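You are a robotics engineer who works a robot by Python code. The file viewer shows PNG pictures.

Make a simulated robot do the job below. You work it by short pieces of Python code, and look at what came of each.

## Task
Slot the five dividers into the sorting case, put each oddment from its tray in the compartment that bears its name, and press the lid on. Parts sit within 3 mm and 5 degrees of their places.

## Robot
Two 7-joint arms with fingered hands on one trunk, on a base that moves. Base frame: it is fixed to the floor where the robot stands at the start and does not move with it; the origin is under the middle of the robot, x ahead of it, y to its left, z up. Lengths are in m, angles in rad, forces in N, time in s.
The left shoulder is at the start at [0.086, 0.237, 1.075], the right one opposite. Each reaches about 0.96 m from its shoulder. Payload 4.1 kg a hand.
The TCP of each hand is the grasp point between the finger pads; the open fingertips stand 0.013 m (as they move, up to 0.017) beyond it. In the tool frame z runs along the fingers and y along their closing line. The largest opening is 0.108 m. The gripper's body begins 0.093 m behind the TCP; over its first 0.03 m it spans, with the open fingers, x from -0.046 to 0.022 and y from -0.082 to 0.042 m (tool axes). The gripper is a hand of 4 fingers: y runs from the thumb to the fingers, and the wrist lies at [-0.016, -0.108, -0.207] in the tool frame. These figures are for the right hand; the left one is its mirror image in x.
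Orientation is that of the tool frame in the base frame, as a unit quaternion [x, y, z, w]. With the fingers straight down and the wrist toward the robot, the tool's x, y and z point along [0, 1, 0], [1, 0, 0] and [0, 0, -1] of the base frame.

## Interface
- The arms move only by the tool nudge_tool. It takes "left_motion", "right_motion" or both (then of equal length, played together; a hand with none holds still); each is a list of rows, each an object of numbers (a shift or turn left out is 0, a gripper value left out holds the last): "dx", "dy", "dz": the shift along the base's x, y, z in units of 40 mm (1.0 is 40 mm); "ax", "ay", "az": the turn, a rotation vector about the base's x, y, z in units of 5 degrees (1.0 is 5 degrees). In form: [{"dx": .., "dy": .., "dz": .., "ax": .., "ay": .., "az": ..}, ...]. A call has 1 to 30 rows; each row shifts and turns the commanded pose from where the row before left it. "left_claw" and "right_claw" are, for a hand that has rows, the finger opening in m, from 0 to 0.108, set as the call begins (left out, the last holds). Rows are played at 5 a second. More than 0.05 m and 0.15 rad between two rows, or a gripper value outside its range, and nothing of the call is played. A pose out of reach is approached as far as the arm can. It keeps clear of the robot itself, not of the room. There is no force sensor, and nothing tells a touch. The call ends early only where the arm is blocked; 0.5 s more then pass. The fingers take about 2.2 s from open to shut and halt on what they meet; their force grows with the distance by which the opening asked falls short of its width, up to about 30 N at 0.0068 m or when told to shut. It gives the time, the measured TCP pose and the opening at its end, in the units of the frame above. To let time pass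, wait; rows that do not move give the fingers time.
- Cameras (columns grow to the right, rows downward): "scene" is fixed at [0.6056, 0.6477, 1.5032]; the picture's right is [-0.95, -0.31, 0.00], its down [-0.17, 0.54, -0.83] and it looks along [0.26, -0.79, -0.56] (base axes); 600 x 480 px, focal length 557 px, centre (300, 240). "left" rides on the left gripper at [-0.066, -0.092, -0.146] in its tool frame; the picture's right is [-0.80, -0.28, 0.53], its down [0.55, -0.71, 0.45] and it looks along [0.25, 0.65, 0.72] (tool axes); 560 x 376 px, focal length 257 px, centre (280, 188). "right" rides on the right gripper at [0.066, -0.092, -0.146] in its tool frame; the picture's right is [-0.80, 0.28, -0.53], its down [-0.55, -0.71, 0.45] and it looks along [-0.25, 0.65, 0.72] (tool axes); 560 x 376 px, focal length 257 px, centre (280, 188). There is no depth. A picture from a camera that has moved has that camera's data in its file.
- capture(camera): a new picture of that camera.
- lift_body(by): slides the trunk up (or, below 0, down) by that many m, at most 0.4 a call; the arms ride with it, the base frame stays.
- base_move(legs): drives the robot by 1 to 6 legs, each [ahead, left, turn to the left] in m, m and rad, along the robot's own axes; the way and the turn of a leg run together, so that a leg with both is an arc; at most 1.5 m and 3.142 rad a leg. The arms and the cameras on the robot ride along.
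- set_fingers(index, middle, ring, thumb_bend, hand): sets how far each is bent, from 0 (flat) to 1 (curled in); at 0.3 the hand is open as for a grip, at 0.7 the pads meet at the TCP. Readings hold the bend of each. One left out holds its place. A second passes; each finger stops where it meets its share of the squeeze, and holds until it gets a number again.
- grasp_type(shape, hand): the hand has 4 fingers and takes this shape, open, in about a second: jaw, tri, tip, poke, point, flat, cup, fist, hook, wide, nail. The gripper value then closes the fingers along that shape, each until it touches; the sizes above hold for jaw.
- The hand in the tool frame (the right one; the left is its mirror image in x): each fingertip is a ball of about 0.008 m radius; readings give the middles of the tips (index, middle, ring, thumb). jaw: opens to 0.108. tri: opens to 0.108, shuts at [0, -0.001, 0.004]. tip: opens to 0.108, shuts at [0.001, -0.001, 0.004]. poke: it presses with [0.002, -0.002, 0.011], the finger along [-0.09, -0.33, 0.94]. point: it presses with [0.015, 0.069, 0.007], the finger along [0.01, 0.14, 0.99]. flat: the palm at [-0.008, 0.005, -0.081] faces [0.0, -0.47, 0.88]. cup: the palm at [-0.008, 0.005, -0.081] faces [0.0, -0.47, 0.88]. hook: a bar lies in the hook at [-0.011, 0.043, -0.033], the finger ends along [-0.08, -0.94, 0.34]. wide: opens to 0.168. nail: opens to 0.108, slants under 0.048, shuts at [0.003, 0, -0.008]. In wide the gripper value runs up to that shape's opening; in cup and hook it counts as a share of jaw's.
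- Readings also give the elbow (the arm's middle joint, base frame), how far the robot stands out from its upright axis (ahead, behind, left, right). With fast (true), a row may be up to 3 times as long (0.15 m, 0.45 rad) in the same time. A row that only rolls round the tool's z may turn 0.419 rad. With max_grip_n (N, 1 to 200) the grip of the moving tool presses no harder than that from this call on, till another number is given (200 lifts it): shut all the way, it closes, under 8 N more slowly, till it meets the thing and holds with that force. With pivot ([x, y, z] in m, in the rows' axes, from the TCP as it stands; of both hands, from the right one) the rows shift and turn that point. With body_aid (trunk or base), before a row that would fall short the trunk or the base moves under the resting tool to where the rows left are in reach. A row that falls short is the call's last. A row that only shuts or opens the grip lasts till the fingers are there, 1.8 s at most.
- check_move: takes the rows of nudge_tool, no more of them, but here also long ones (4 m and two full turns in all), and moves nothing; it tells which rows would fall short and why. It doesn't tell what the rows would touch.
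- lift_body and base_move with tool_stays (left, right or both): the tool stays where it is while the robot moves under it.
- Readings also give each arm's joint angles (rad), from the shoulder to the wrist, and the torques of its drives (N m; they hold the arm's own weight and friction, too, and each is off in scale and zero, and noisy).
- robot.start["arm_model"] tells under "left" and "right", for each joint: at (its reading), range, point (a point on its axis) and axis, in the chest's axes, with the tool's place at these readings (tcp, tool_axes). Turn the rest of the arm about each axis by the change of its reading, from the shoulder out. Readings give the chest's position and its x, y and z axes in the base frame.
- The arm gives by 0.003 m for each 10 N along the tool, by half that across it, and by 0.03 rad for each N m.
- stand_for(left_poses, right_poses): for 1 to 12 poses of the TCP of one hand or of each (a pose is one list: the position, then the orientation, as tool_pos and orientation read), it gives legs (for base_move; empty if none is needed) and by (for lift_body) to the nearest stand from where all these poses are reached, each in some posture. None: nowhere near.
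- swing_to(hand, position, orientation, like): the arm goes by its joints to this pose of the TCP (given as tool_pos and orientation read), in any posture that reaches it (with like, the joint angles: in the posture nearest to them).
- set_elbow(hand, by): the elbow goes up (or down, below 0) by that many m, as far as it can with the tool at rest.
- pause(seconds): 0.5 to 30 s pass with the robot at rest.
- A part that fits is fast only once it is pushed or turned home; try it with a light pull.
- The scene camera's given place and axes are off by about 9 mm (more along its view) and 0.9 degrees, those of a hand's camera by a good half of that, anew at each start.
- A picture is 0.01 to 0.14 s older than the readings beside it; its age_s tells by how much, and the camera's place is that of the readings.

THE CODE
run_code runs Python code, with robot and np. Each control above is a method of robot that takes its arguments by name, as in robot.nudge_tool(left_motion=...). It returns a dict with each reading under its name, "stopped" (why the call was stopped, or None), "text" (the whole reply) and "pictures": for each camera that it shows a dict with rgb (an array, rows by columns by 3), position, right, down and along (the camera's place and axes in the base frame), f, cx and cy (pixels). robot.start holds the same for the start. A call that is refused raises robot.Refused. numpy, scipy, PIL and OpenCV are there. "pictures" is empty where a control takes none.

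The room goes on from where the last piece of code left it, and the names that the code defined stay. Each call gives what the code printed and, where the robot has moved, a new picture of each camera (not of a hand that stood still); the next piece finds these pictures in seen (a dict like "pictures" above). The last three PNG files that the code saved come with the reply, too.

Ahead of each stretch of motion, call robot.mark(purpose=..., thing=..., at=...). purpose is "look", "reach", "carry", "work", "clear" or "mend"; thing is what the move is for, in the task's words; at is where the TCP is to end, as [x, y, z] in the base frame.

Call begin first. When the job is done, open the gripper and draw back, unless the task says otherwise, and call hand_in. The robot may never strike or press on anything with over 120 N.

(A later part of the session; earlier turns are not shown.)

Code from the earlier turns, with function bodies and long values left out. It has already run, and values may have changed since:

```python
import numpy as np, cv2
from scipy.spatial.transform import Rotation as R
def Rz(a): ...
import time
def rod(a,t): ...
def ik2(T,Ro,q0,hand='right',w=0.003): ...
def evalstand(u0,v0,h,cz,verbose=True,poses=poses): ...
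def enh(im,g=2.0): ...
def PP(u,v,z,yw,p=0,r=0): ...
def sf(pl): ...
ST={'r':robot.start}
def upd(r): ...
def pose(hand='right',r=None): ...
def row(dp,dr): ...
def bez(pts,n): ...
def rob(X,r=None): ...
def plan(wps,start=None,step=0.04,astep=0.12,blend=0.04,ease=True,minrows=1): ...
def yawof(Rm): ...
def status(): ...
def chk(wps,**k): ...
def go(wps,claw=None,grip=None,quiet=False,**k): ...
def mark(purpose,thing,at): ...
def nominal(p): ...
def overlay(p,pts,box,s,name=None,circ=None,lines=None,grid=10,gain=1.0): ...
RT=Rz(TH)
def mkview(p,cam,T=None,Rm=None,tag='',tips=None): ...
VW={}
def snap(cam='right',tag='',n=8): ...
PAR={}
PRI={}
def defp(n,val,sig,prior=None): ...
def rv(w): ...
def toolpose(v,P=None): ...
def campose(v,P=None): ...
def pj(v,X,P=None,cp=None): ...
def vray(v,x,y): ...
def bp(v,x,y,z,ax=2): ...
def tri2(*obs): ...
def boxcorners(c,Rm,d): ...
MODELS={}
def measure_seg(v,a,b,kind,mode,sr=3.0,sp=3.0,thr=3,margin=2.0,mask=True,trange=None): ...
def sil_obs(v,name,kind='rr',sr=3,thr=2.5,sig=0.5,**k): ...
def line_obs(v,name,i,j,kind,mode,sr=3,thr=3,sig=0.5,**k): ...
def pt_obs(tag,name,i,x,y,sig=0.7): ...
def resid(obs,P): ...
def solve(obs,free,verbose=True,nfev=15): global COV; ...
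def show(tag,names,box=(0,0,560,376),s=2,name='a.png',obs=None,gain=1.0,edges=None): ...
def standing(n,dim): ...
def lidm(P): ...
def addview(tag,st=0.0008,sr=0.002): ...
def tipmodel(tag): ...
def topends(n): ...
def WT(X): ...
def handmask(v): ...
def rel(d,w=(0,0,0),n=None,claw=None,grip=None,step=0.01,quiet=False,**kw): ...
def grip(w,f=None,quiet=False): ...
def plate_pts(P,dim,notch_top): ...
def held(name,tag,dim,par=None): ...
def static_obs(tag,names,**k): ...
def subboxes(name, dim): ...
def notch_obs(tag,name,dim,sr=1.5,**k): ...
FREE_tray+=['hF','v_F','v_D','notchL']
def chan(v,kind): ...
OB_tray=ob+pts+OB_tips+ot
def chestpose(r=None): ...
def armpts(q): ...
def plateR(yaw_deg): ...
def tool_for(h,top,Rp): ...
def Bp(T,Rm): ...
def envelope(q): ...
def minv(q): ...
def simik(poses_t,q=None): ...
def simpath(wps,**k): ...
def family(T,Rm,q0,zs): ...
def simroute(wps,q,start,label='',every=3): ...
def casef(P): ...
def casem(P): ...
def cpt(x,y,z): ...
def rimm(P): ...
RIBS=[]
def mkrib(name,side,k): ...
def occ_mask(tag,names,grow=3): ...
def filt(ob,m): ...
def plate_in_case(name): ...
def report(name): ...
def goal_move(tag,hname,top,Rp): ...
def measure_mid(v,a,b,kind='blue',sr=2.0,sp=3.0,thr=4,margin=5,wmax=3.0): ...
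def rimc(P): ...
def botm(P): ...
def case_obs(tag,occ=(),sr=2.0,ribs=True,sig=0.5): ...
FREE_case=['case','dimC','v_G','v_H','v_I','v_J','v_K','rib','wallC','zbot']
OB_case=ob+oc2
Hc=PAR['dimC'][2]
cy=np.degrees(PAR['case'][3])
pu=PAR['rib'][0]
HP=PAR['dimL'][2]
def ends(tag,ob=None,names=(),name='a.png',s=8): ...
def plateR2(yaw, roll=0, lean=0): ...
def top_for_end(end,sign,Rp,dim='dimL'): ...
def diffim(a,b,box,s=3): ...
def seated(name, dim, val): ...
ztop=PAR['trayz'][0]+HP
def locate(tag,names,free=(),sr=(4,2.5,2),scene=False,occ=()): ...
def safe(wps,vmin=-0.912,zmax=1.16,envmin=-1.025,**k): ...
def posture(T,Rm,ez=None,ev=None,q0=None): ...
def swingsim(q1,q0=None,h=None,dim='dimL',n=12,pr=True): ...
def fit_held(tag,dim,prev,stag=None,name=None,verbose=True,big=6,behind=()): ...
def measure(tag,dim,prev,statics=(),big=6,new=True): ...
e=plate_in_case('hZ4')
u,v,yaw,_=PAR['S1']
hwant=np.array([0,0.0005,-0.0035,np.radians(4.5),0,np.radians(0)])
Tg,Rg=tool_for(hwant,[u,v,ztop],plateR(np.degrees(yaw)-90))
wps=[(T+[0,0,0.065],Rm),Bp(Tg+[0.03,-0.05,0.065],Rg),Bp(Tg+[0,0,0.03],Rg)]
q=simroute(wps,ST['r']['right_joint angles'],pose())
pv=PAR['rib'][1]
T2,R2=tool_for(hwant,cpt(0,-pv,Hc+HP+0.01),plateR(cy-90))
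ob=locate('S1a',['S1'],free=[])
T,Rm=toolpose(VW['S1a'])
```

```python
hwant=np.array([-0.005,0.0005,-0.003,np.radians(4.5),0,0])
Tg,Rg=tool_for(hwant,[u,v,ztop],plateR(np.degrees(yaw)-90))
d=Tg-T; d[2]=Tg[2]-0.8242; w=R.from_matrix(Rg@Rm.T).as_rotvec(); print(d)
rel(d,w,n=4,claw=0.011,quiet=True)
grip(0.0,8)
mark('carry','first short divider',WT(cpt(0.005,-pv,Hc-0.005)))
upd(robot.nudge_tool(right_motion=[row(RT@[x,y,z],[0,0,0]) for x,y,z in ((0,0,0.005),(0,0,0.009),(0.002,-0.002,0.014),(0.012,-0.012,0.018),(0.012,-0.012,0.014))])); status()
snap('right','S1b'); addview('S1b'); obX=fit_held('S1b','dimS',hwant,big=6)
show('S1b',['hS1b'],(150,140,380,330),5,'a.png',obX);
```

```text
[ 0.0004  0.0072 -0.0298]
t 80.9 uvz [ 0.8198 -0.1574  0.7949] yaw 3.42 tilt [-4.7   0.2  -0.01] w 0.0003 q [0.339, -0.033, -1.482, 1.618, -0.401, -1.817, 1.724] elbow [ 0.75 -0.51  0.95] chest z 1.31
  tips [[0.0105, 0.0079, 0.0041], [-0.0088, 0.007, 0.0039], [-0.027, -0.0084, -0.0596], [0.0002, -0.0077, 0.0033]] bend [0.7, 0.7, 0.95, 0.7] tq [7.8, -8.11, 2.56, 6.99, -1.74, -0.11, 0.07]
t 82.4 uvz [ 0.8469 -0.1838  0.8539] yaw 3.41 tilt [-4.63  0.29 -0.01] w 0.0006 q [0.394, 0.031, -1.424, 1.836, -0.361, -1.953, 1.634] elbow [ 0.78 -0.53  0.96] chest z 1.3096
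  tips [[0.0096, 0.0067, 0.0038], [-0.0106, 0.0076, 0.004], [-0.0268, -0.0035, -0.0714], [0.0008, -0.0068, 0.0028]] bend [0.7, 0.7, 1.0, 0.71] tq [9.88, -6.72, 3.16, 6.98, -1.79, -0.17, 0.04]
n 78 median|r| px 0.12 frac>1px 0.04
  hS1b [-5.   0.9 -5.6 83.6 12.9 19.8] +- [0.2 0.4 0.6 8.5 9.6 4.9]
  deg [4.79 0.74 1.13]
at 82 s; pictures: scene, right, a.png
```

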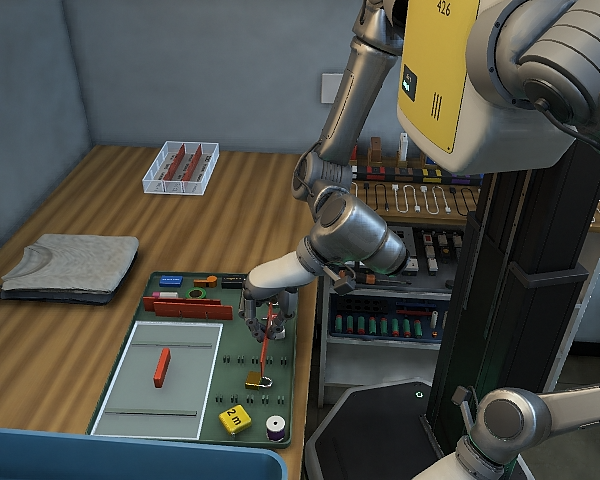

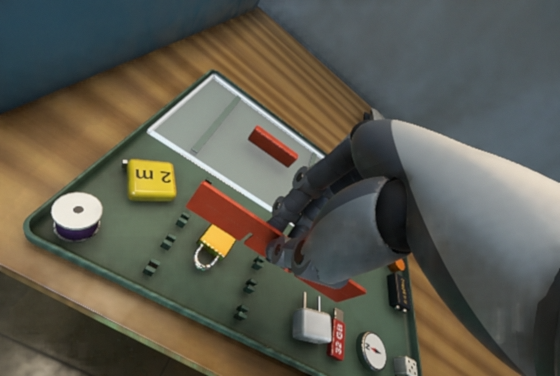

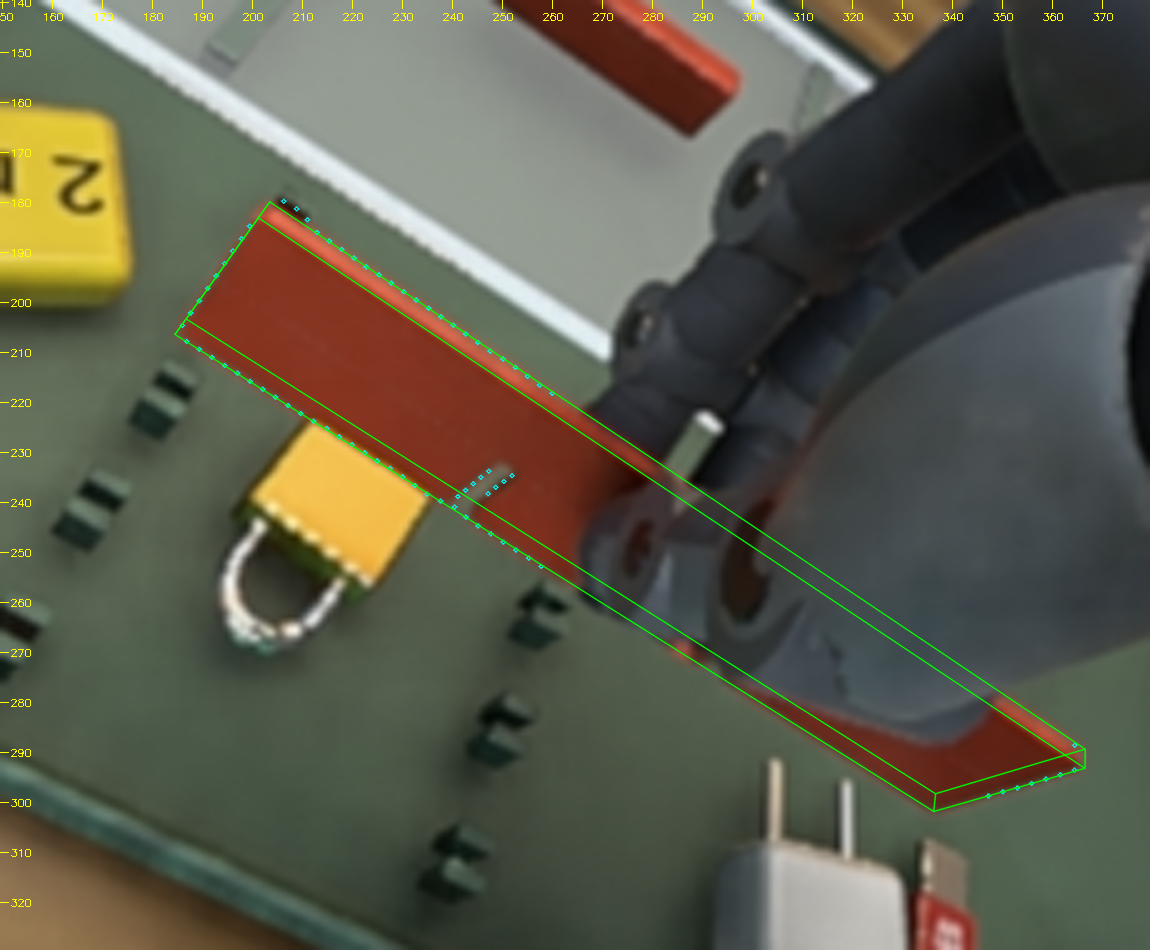

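```python
def handmask(v):
    if v['cam']!='right': return None
    if '_hm' not in v:
        m=np.zeros((376,560),np.uint8); w=v.get('w',0.108)
        if w>0.06: poly=np.array([(560,175),(470,140),(392,114),(355,116),(345,135),(305,148),(280,175),(285,192),(318,212),(305,255),(255,305),(244,345),(262,364),(305,348),(360,320),(410,264),(440,312),(510,376),(560,376)])
        elif w<0.004: poly=np.array([(560,175),(470,140),(392,114),(355,116),(345,135),(305,158),(290,172),(269,200),(264,222),(262,250),(266,265),(296,280),(336,294),(348,288),(353,279),(410,258),(440,312),(510,376),(560,376)])
        else:
            e=int(np.interp(w,[0.008,0.02,0.04,0.06],[0,10,22,40]))
            poly=np.array([(560,175),(470,140),(392,114),(355,116),(345,135),(305,152),(278,178),(261,222-e//2),(266,236),(270,246),(258,255),(257,270+e),(272,282+e),(340,302+e),(356,292+e),(410,262),(440,312),(510,376),(560,376)])
        cv2.fillPoly(m,[poly],1); v['_hm']=m
    return v['_hm']
VW['S1b'].pop('_hm'); fit_held('S1b','dimS',PAR['hS1b'].copy(),big=3)
T2,R2=tool_for(PAR['hS1b'],cpt(0,-pv,Hc+HP+0.012),plateR(cy-90)); T,Rm=pose()
wps=[Bp(np.array([1.08,-0.45,0.90]),Rz(np.radians(-10))@RT.T@Rm),Bp(T2+[0,0.04,0.02],R2),Bp(T2,R2)]
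if safe(wps,blend=0.12) and chk(wps,blend=0.12):
    go(wps,blend=0.12)
    ob=measure('S1c','dimS','hS1b',statics=['DB','DF'],big=5)
    show('S1c',['hS1c','rimc','DB','DF']+RIBS,(0,60,480,376),2.5,'a.png',ob);
```

```text
n 100 median|r| px 0.10 frac>1px 0.03
  hS1b [-5.   0.9 -5.5 86.2 14.9 20.6] +- [0.1 0.4 0.5 7.6 7.  4.1]
  deg [4.94 0.85 1.18]
  sim elbow vmin -0.850 zmax 1.09 zmin 0.96 env -0.936 end [ 0.84 -0.84  1.09] [ 0.25  0.92 -0.33  1.22  0.28 -1.56  1.88] OK
24 every row is in reach
t 87.7 uvz [ 1.1915 -0.956   0.841 ] yaw -86.76 tilt [-5.07 -0.98  0.04] w 0.0007 q [0.237, 0.925, -0.318, 1.241, 0.279, -1.564, 1.874] elbow [ 0.83 -0.85  1.08] chest z 1.3092
  tips [[0.0096, 0.0067, 0.0038], [-0.0106, 0.0076, 0.004], [-0.0268, -0.0035, -0.0714], [0.0008, -0.0068, 0.0028]] bend [0.7, 0.7, 1.0, 0.71] tq [12.64, 20.33, 6.55, 3.18, -1.74, -0.36, 0.06]
  err mm [ 0.  -2.6  0.5] deg [-0.15  0.07  0.  ]
n 85 median|r| px 0.24 frac>1px 0.00
  v_S1c [ 0.2 -2.1 -2.5 -3.8 -5.  -1.7] +- [0.2 0.3 0.2 2.7 2.4 1.7]
  held [-4.8  0.8 -4.4] [3.5  0.23 2.38]
   topP [ 73.8 -65.9  41.8]
   botP [ 73.6 -66.9   9. ]
   topM [-74.  -62.5  42.4]
   botM [-74.1 -63.5   9.7]
at 88 s; pictures: scene, right, a.png
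```

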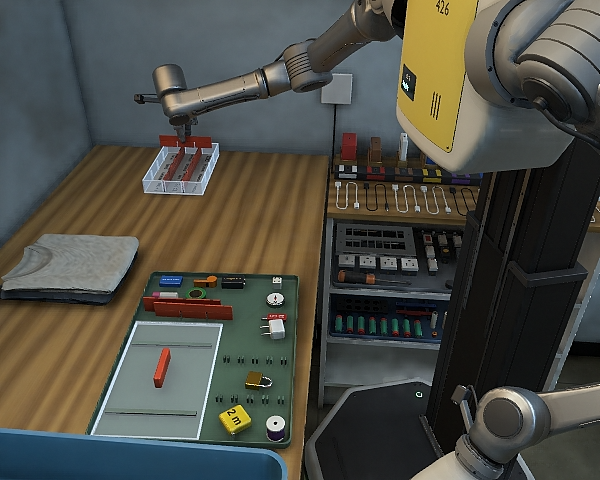

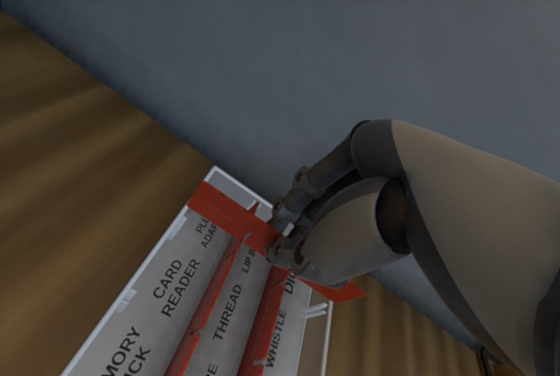

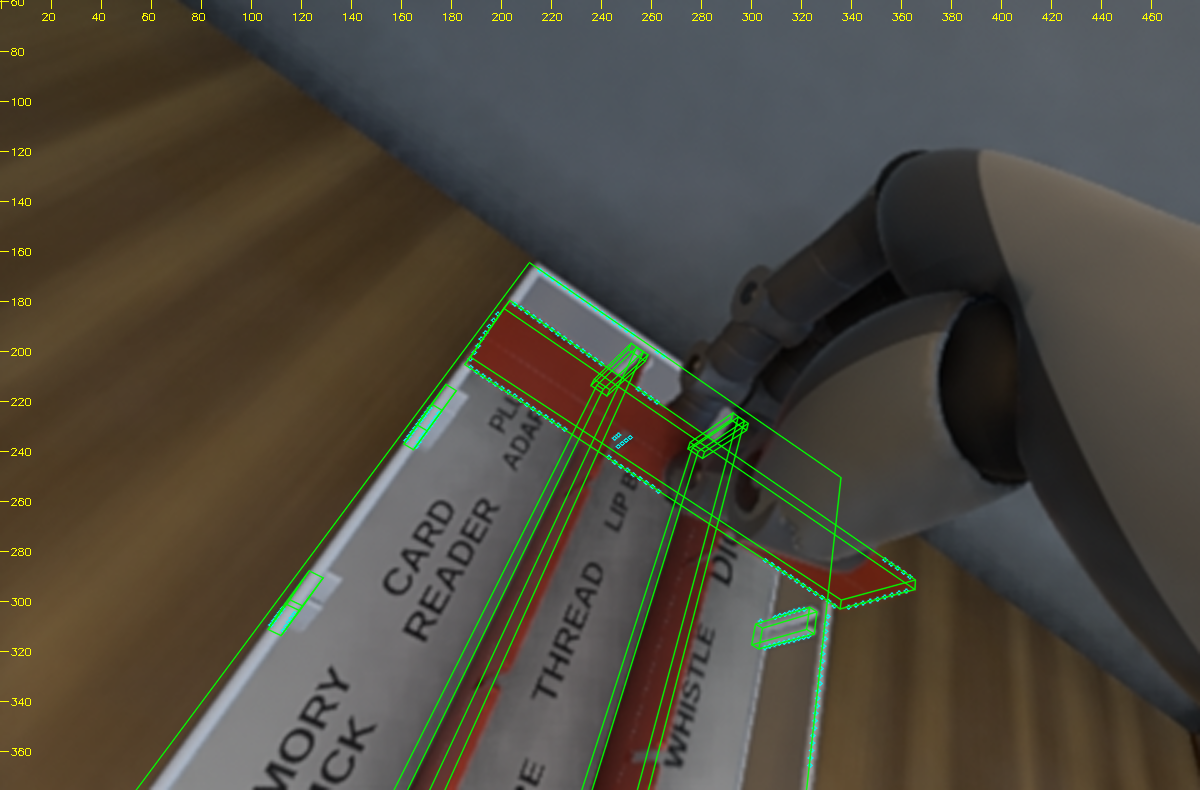

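```python
PAR['v_S1c'][:]=0
show('S1c',['rimc']+RIBS,(90,150,350,376),4.5,'a.png',gain=1.7)
show('S1c',[],(90,150,350,376),4.5,'b.png',gain=1.7);
```

```text
at 88 s; pictures: a.png, b.png
```

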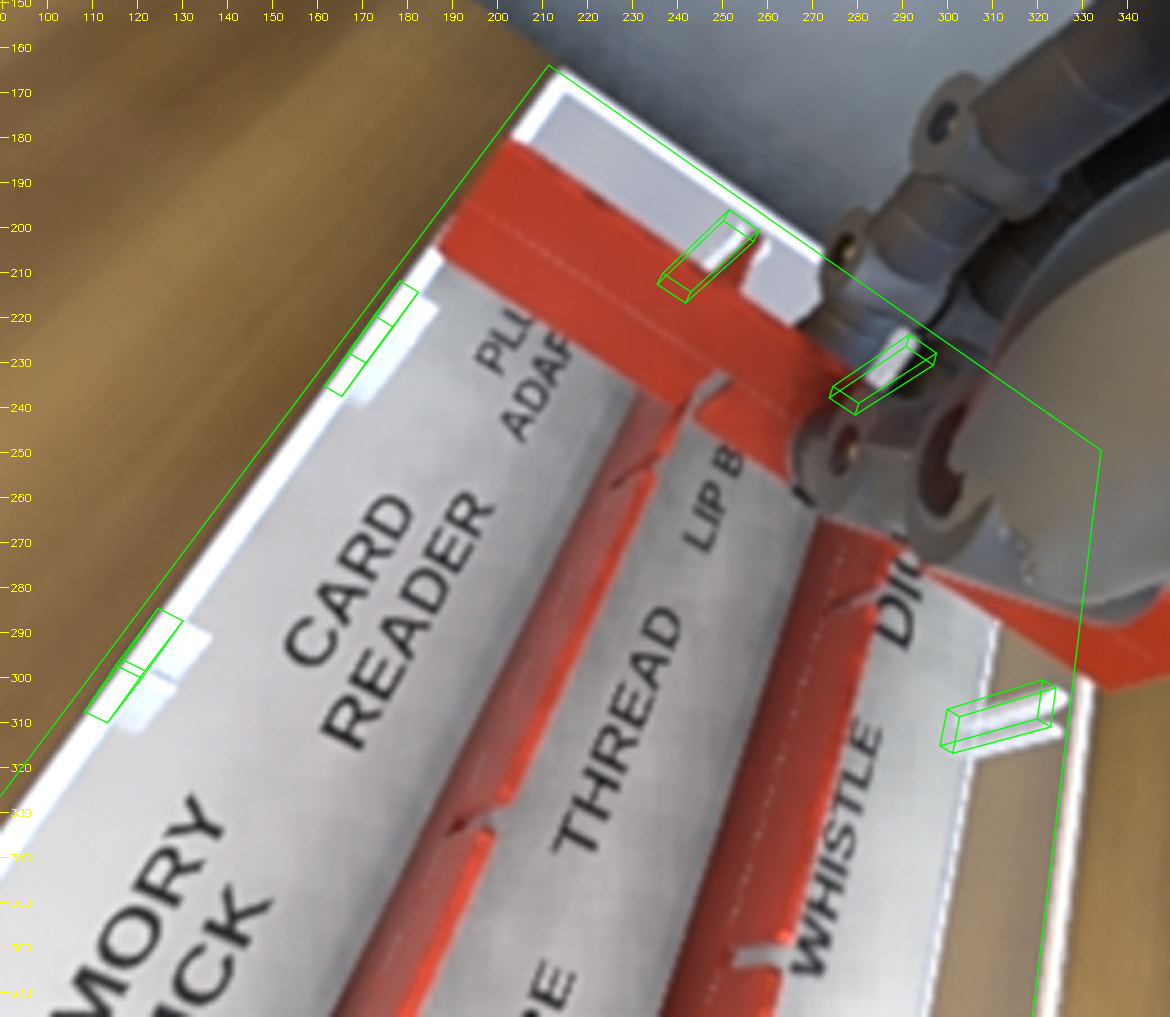

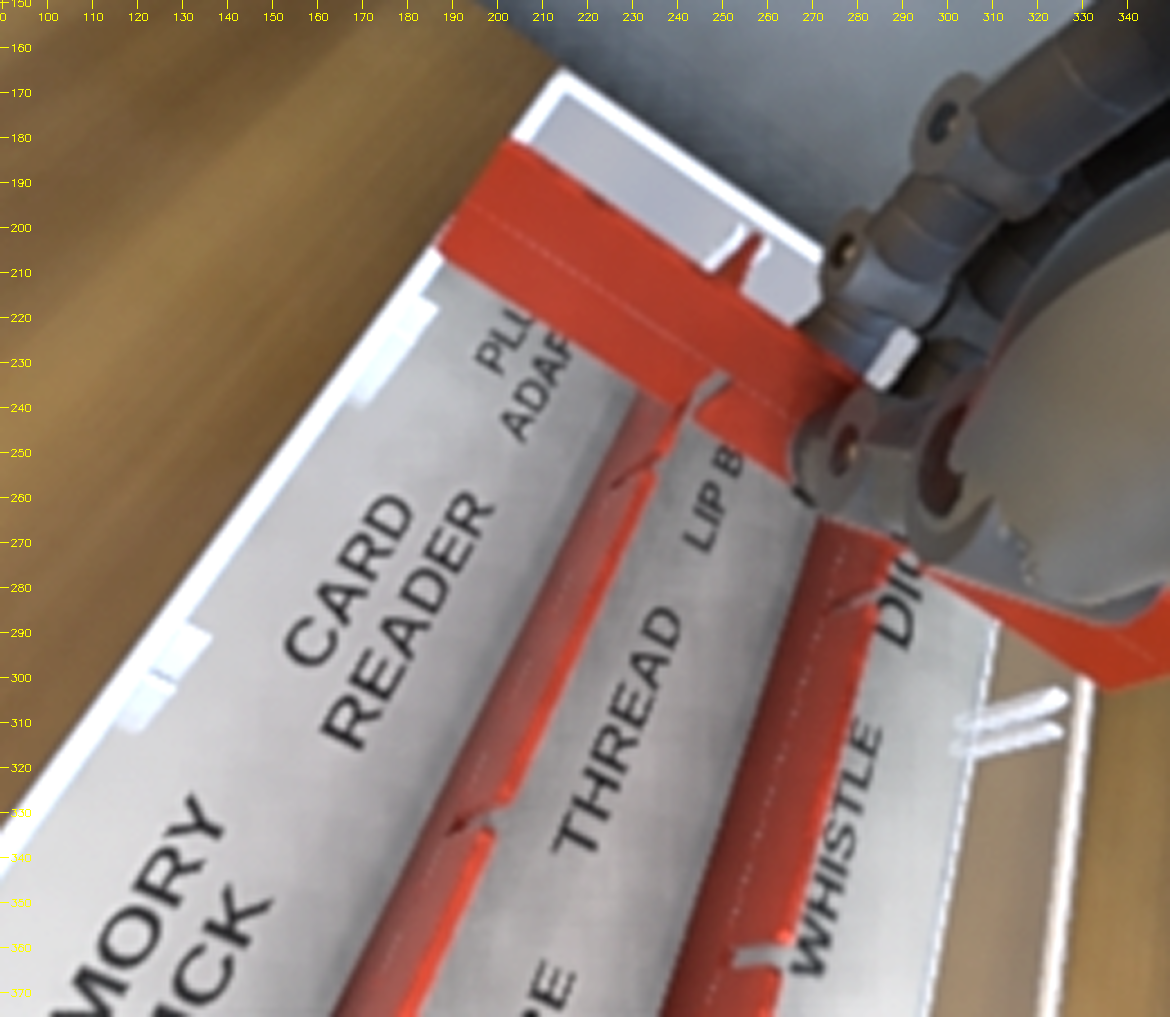

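```python
DIM={'DB':'dimL','DF':'dimL'}
def stat_obs(tag,statics,occ,sr,notch=True):
    ob=[]
    for n in statics:
        o=[x for x in sil_obs(VW[tag],n,kind='red',thr=5,sr=sr) if x[3]//2!=x[4]//2 and x[3]//4!=x[4]//4]   # long edges only
        if notch and DIM[n]=='dimL' and sr<=2.5: o+=notch_obs(tag,n,'dimL')
        others=[m for m in list(statics)+list(occ) if m!=n]
        ob+=filt(o,occ_mask(tag,others,2)) if others else o
    return ob
def register(tag,statics,occ,srs=(7,5,3,2,1.5),verbose=True,free=()):
    for it,sr in enumerate(srs):
        ob=stat_obs(tag,statics,occ,sr)
        if sr<=5: ob+=case_obs(tag,list(occ)+list(statics),sr=sr,ribs=sr<=3)
        solve(ob,['v_'+tag]+list(free),verbose=verbose and it==len(srs)-1,nfev=5)
    return ob
addview('S1c',0.003,0.005)
ob=register('S1c',['DB','DF'],['hS1c'])
show('S1c',['rimc']+RIBS,(90,150,350,376),4.5,'a.png',ob,gain=1.5)
OBV={'S1c':ob}
for t,stc,oc_ in [('Y',['DB'],['hY']),('Z',['DB'],['hZ']),('Z3',['DB'],['hZ3']),('Z5',['DB','DF'],[]),('N',[],['hN']),('U',[],['hU'])]:
    OBV[t]=register(t,stc,oc_,srs=(2.5,1.5),verbose=False)
for t in OBV: PRI['v_'+t]=(np.zeros(6),np.array([.001]*3+[.003]*3))
allob=OB_tray+OB_case+sum(OBV.values(),[])
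FREE_all=list(dict.fromkeys(FREE_tray+FREE_case+['v_'+t for t in OBV]+['DB','DF']))
t0=time.time(); solve(allob,FREE_all,verbose=['he','sc','trayz','dimL','dimS','notchL','case','dimC','rib','wallC','DB','DF','S2','S3','lid']+['v_'+t for t in OBV],nfev=4); print(time.time()-t0)
```

```text
n 253 median|r| px 0.33 frac>1px 0.03
  v_S1c [ 4.2  0.9  1.4  0.6 -6.   1.1] +- [0.2 0.2 0.2 3.3 2.5 1.3]
n 6659 median|r| px 0.15 frac>1px 0.06
  he [ 2.6 -0.1 -3.   3.4  3.6  3.2] +- [0.4 0.5 0.7 1.2 0.9 1.1]
  sc [  0.6 -11.5  -6.6   0.1  12.7  10.2] +- [3.  2.7 3.6 2.8 3.9 1.6]
  trayz [766.2] +- [0.9]
  dimL [237.7   3.   32.3] +- [0.6 0.1 0.2]
  dimS [147.6   3.   36. ] +- [0.6 1.  5. ]
  lid [1019.7 -153.5  772.5   58.9] +- [0.9 0.7 1.2 3.5]
  S2 [1005.2 -303.5   26.1    0.3] +- [0.7 0.5 2.5 1.9]
  S3 [1031.3 -317.3   49.1    0.1] +- [0.8 0.6 3.1 2. ]
  notchL [59.7  1.9 17. ] +- [0.2 0.  2. ]
  case [1182.1 -893.6  763.8   33. ] +- [0.5 0.5 1.2 1.2]
  dimC [155.8 245.8  37.3] +- [0.3 0.5 1. ]
  rib [24.9 59.8  3.9  3.7  3.   3. ] +- [0.1 0.1 0.  0.1 2.  2. ]
  wallC [3.] +- [0.1]
  v_S1c [ 0.9  0.4  0.2  0.6 -1.8  0.6] +- [0.8 0.6 0.4 2.6 2.3 1.6]
  v_Y [ 0.4 -0.1  0.1  1.5 -1.3 -0.8] +- [0.3 0.3 0.3 1.7 2.  1. ]
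  v_Z [-0.1  0.6 -0.7  1.1  0.5  0.7] +- [0.3 0.3 0.3 1.6 1.9 1. ]
  v_Z3 [-0.2 -0.7 -0.   0.4  0.5 -1.6] +- [0.3 0.3 0.3 1.5 1.9 1. ]
  v_Z5 [-0.2 -0.3  0.7  0.6  0.5 -0.8] +- [0.3 0.3 0.3 1.3 1.9 1. ]
  v_N [ 0.7  0.1  0.3  0.5 -1.1  0.8] +- [0.4 0.4 0.3 2.  2.6 1.4]
  v_U [ 0.  -0.5  0.1  0.8  1.2 -2. ] +- [0.3 0.3 0.3 1.6 2.6 1.2]
  DB [24.9  0.2 -1.8  0.2  9.8 -0.6] +- [0.2 0.2 0.2 2.2 5.2 2.9]
  DF [-25.1  -0.2  -1.9  -0.9   8.2  -0. ] +- [0.2 0.2 0.2 2.1 5.3 3.1]
12.352461814880371
at 88 s; pictures: a.png
```

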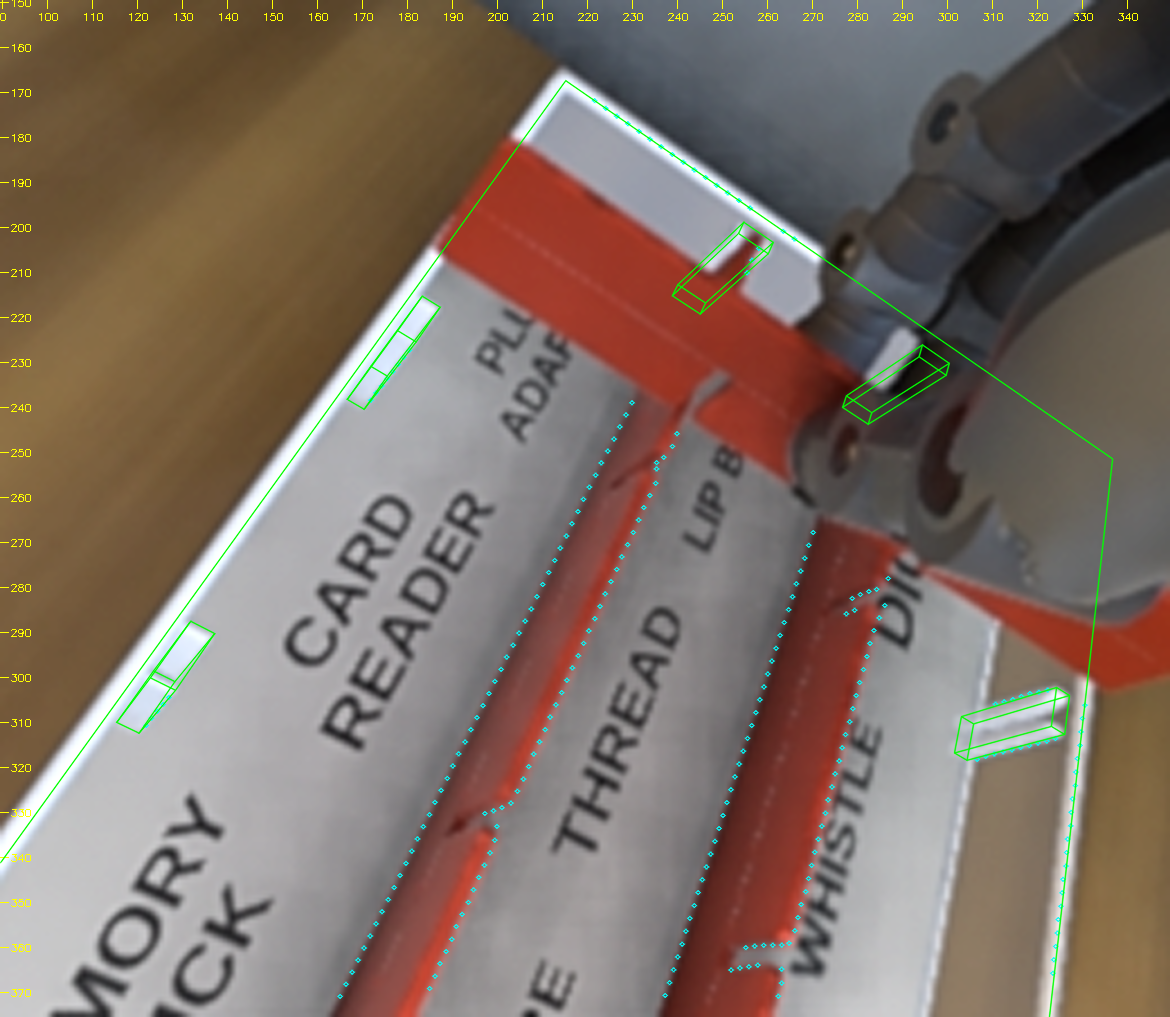

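```python
def measure(tag,dim,prev,statics=(),big=5,new=True,srs=(4,3,2,1.5),free=()):
    if new: snap('right',tag); addview(tag,0.001,0.003)
    h='h'+tag; obh=fit_held(tag,dim,prev,verbose=False,big=big,behind=statics)
    ob=register(tag,statics,[h],srs=srs,free=free)
    obh=fit_held(tag,dim,PAR[h].copy(),verbose=False,big=2.5,behind=statics)
    print('  held',(PAR[h][:3]*1000).round(1),np.degrees(PAR[h][3:]).round(2)); report(h)
    return ob+obh
Hc=PAR['dimC'][2]; cy=np.degrees(PAR['case'][3]); pu,pv=PAR['rib'][:2]; HP=PAR['dimL'][2]; ztop=PAR['trayz'][0]+HP
ob=measure('S1c','dimS','hS1b',statics=['DB','DF'],new=False)
Rp=plateR2(cy-90,0.8); top=top_for_end(cpt(0.0736,-pv,Hc+0.0005),1,Rp,'dimS'); d,w=goal_move('S1c','hS1c',top,Rp); print(d,np.degrees(w))
rel(d,w,n=3)
ob=measure('S1d','dimS','hS1c',statics=['DB','DF'],big=3); ends('S1d',ob)
```

```text
n 252 median|r| px 0.10 frac>1px 0.01
  v_S1c [ 0.9  0.4  0.3  0.7 -1.9  0.6] +- [0.1 0.2 0.2 2.4 1.9 1.2]
  held [-3.9  0.2 -5. ] [4.25 0.17 2.7 ]
   topP [ 77.8 -63.5  45.1]
   botP [ 77.5 -64.   12.8]
   topM [-69.7 -59.9  46.3]
   botM [-70.  -60.3  14. ]
[-0.0039  0.0019 -0.0119] [0.7598 0.3319 1.4001]
t 89.5 uvz [ 1.186  -0.9519  0.8288] yaw -85.38 tilt [-4.08 -1.35  0.05] w 0.0019 q [0.218, 0.916, -0.318, 1.244, 0.283, -1.541, 1.861] elbow [ 0.83 -0.85  1.08] chest z 1.3092
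  tips [[0.0087, 0.0075, 0.0047], [-0.0093, 0.0073, 0.0043], [-0.0268, -0.0035, -0.0714], [0.0008, -0.0068, 0.0028]] bend [0.7, 0.7, 1.0, 0.71] tq [13.22, 19.6, 6.62, 3.53, -1.56, -0.24, -0.03]
n 258 median|r| px 0.10 frac>1px 0.00
  v_S1d [ 1.1  0.   0.3  0.7 -1.1  1.7] +- [0.1 0.2 0.2 2.3 1.9 1.2]
  held [-4.2 -0.1 -5.7] [4.5  0.47 3.17]
   topP [ 71.8 -58.4  33.4]
   botP [ 71.4 -58.2   1.1]
   topM [-75.7 -57.5  35.4]
   botM [-76.2 -57.3   3.1]
at 90 s; pictures: scene, right, a.png
```

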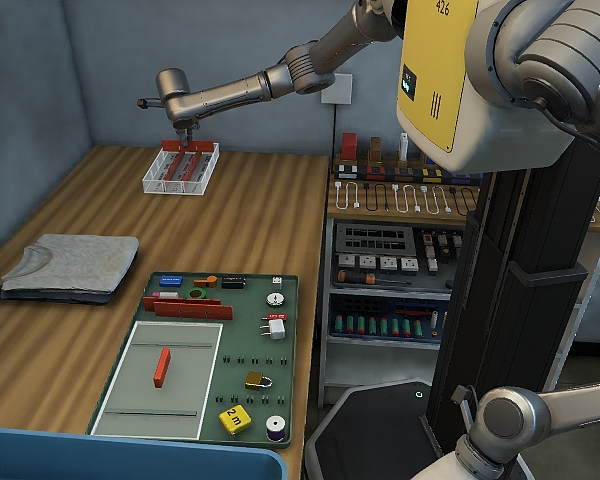

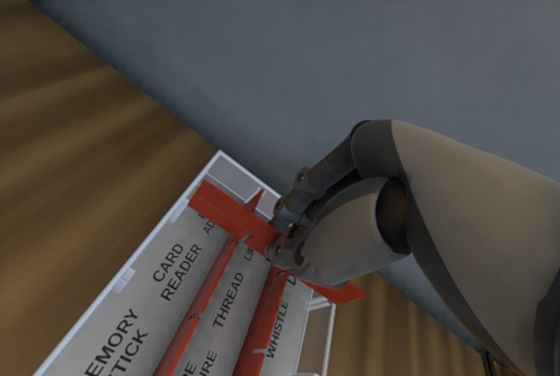

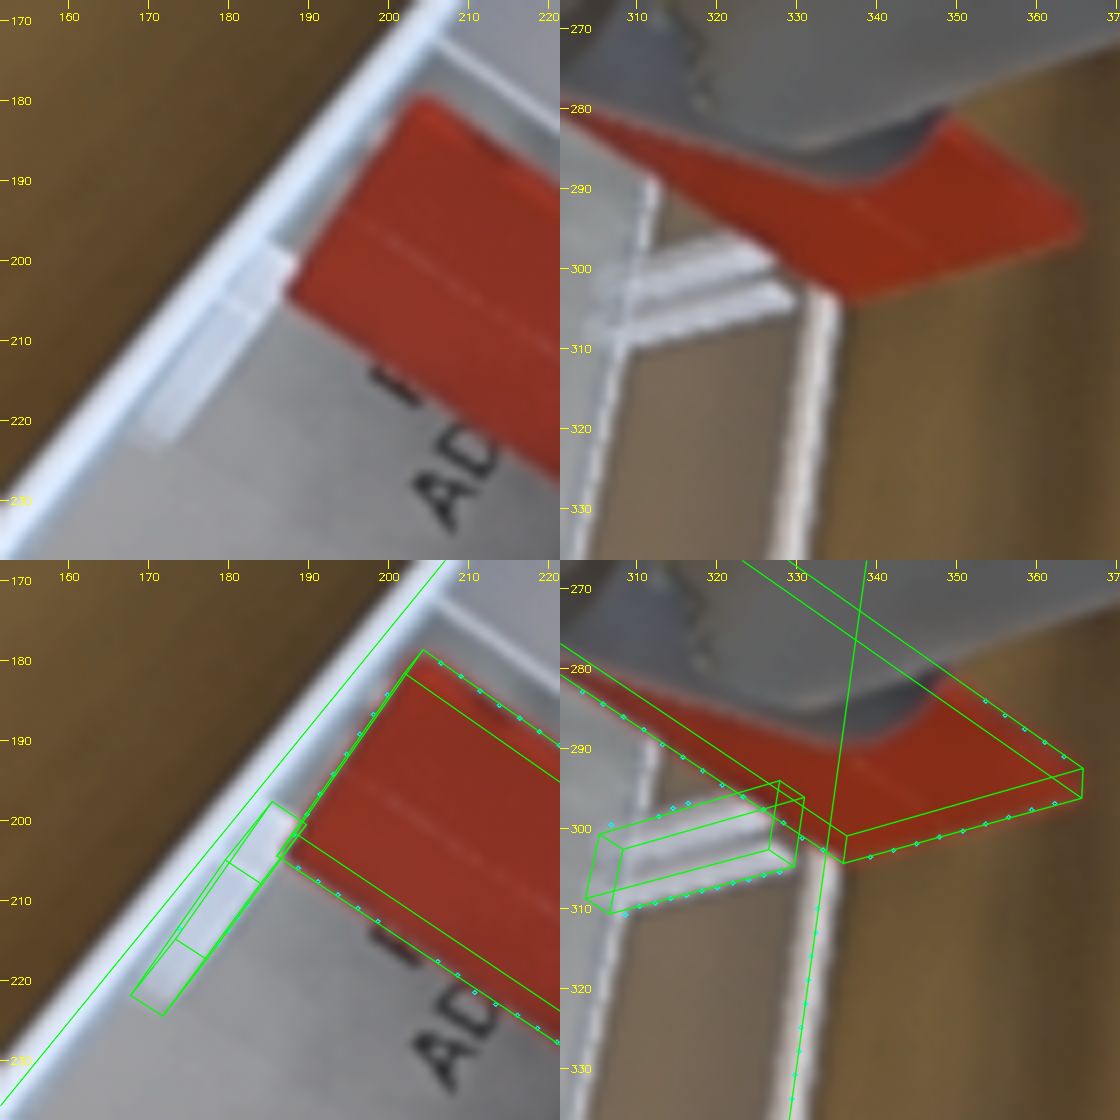

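```python
Rp=plateR2(cy-90,0.4); top=top_for_end(cpt(0.0737,-pv,Hc+0.0003),1,Rp,'dimS'); d,w=goal_move('S1d','hS1d',top,Rp); print(d,np.degrees(w))
rel(d,w,n=2)
ob=measure('S1e2','dimS','hS1d',statics=['DB','DF'],big=3); ends('S1e2',ob)
```

```text
[ 0.0022 -0.0018 -0.0012] [-0.3925 -0.3825  0.348 ]
t 90.4 uvz [ 1.1883 -0.9537  0.8264] yaw -84.80 tilt [-4.49 -0.97  0.04] w 0.0004 q [0.218, 0.916, -0.323, 1.237, 0.274, -1.524, 1.862] elbow [ 0.83 -0.85  1.08] chest z 1.3092
  tips [[0.0087, 0.0075, 0.0047], [-0.0093, 0.0073, 0.0043], [-0.0268, -0.0035, -0.0714], [0.0008, -0.0068, 0.0028]] bend [0.7, 0.7, 1.0, 0.7] tq [13.16, 19.94, 7.3, 3.33, -1.74, -0.32, 0.01]
n 254 median|r| px 0.10 frac>1px 0.02
  v_S1e2 [ 0.8 -0.5  1.5  0.2 -1.   1.2] +- [0.1 0.2 0.2 2.3 1.9 1.2]
  held [-4.2 -0.1 -5.2] [3.71 0.6  3.35]
   topP [ 74.2 -60.   32.6]
   botP [ 74.1 -60.4   0.3]
   topM [-73.4 -59.9  33. ]
   botM [-73.5 -60.3   0.7]
at 90 s; pictures: scene, a.png
```

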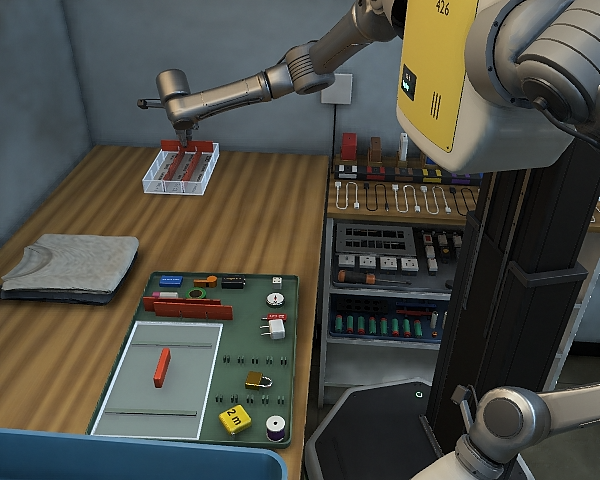

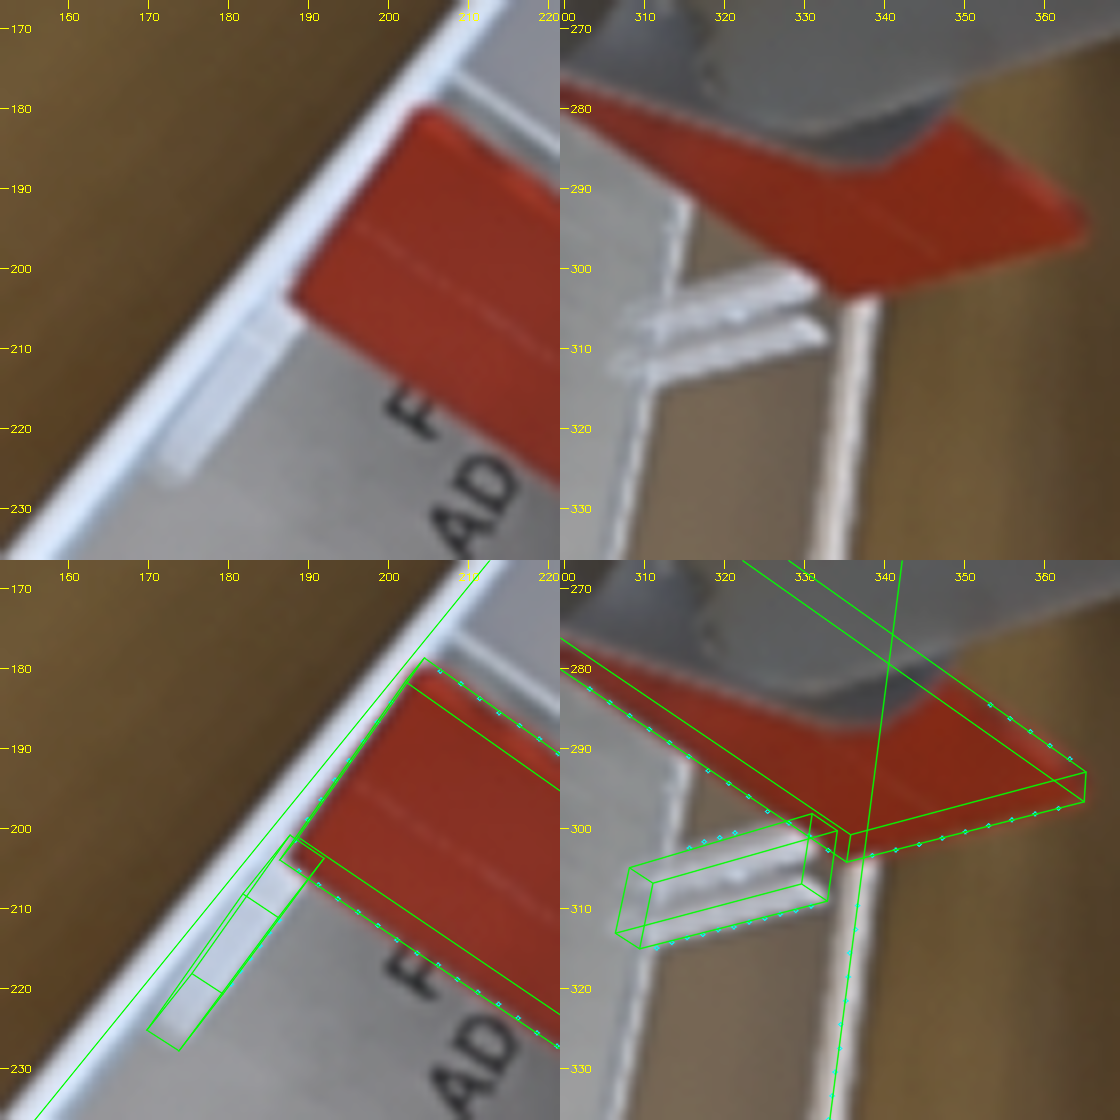

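```python
upd(robot.nudge_tool(right_motion=[row(RT@[-0.0003,0.0004,-0.001],[0,0,0])]+[row([0,0,-0.0037],[0,0,0])]*3)); status()
ob=measure('S1f','dimS','hS1e2',statics=['DB','DF'],big=3); ends('S1f',ob)
```

```text
t 91.7 uvz [ 1.1872 -0.9531  0.8157] yaw -84.68 tilt [-4.47 -1.09  0.04] w 0.0001 q [0.223, 0.901, -0.333, 1.206, 0.264, -1.499, 1.866] elbow [ 0.83 -0.84  1.08] chest z 1.3092
  tips [[0.0099, 0.0079, 0.0035], [-0.0093, 0.0064, 0.0028], [-0.0268, -0.0035, -0.0714], [0.0008, -0.0068, 0.0028]] bend [0.7, 0.7, 1.0, 0.7] tq [12.19, 20.02, 7.15, 3.55, -1.61, -0.41, 0.08]
n 246 median|r| px 0.09 frac>1px 0.01
  v_S1f [1.6 0.2 0.4 1.8 0.2 3.7] +- [0.1 0.1 0.2 2.3 1.8 1.4]
  held [-3.9 -1.4 -1. ] [-0.97 -2.31  4.17]
   topP [ 74.9 -59.4  12.3]
   botP [ 73.2 -62.5 -19.8]
   topM [-72.5 -57.3  20. ]
   botM [-74.2 -60.4 -12.1]
at 92 s; pictures: scene, right, a.png
```

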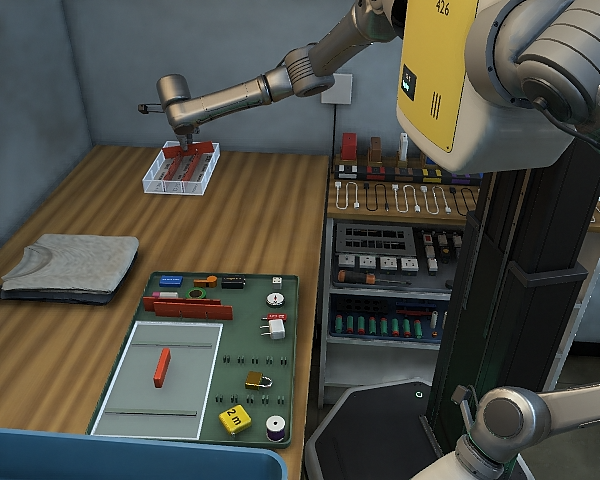

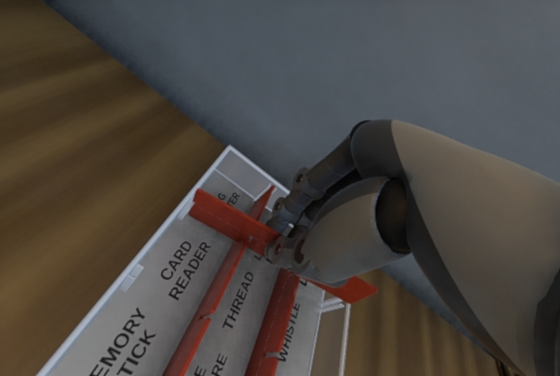

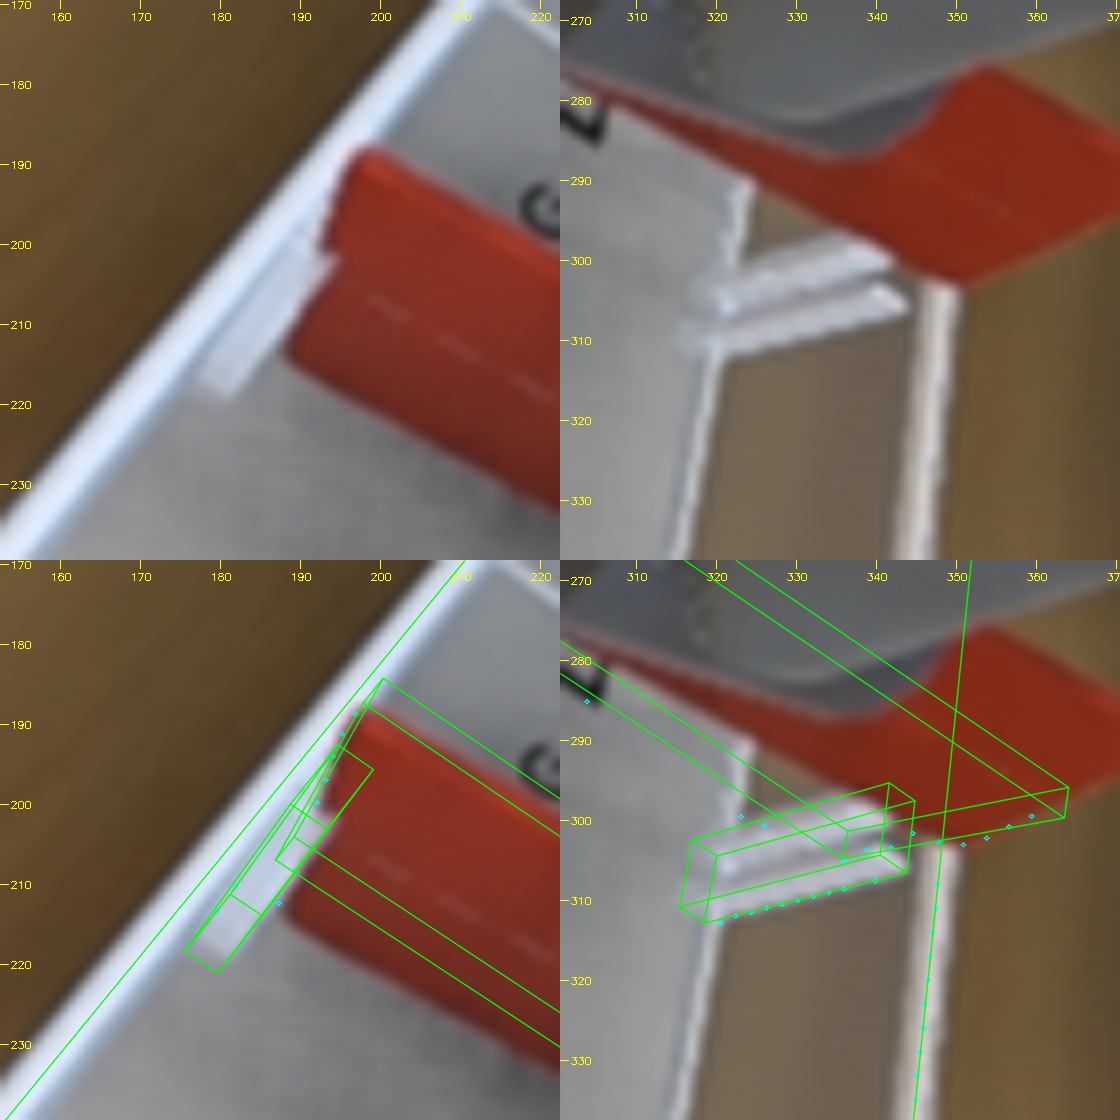

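```python
def refit_pts(tag,dim,init,ptsl,statics):
    h='h'+tag; defp(h,init,[.005,.002,.005,.1,.3,.1]); held(h,tag,dim)
    o=[]
    for i,x,y in ptsl: o+=pt_obs(tag,h,i,x,y,0.7)
    solve(o,[h]); return measure(tag,dim,PAR[h].copy(),statics=statics,big=2.5,new=False,srs=(2.5,1.5))
ob=refit_pts('S1f','dimS',PAR['hS1e2']+[0,0,0,0,-0.15,0],[(6,198.5,186.8),(5,187.3,214),(1,350.5,304),(0,378,291)],['DB','DF'])
show('S1f',['hS1f'],(170,160,400,330),5,'a.png',ob,gain=1.6);show('S1f',[],(170,160,400,330),5,'b.png',gain=1.6);
```

```text
n 8 median|r| px 0.19 frac>1px 0.00
  hS1f [  -2.8    0.    -7.1   91.6 -155.8   53.9] +- [ 0.6  0.6  1.  18.3 16.7 11.5]
n 253 median|r| px 0.09 frac>1px 0.01
  v_S1f [1.6 0.2 0.3 1.8 0.3 3.4] +- [0.1 0.1 0.2 2.3 1.8 1.3]
  held [-2.6  0.4 -5.3] [ 4.59 -9.74  3.62]
   topP [ 75.1 -60.4   6.8]
   botP [ 69.2 -60.4 -24.9]
   topM [-69.9 -59.1  34.1]
   botM [-75.9 -59.2   2.4]
at 92 s; pictures: a.png, b.png
```

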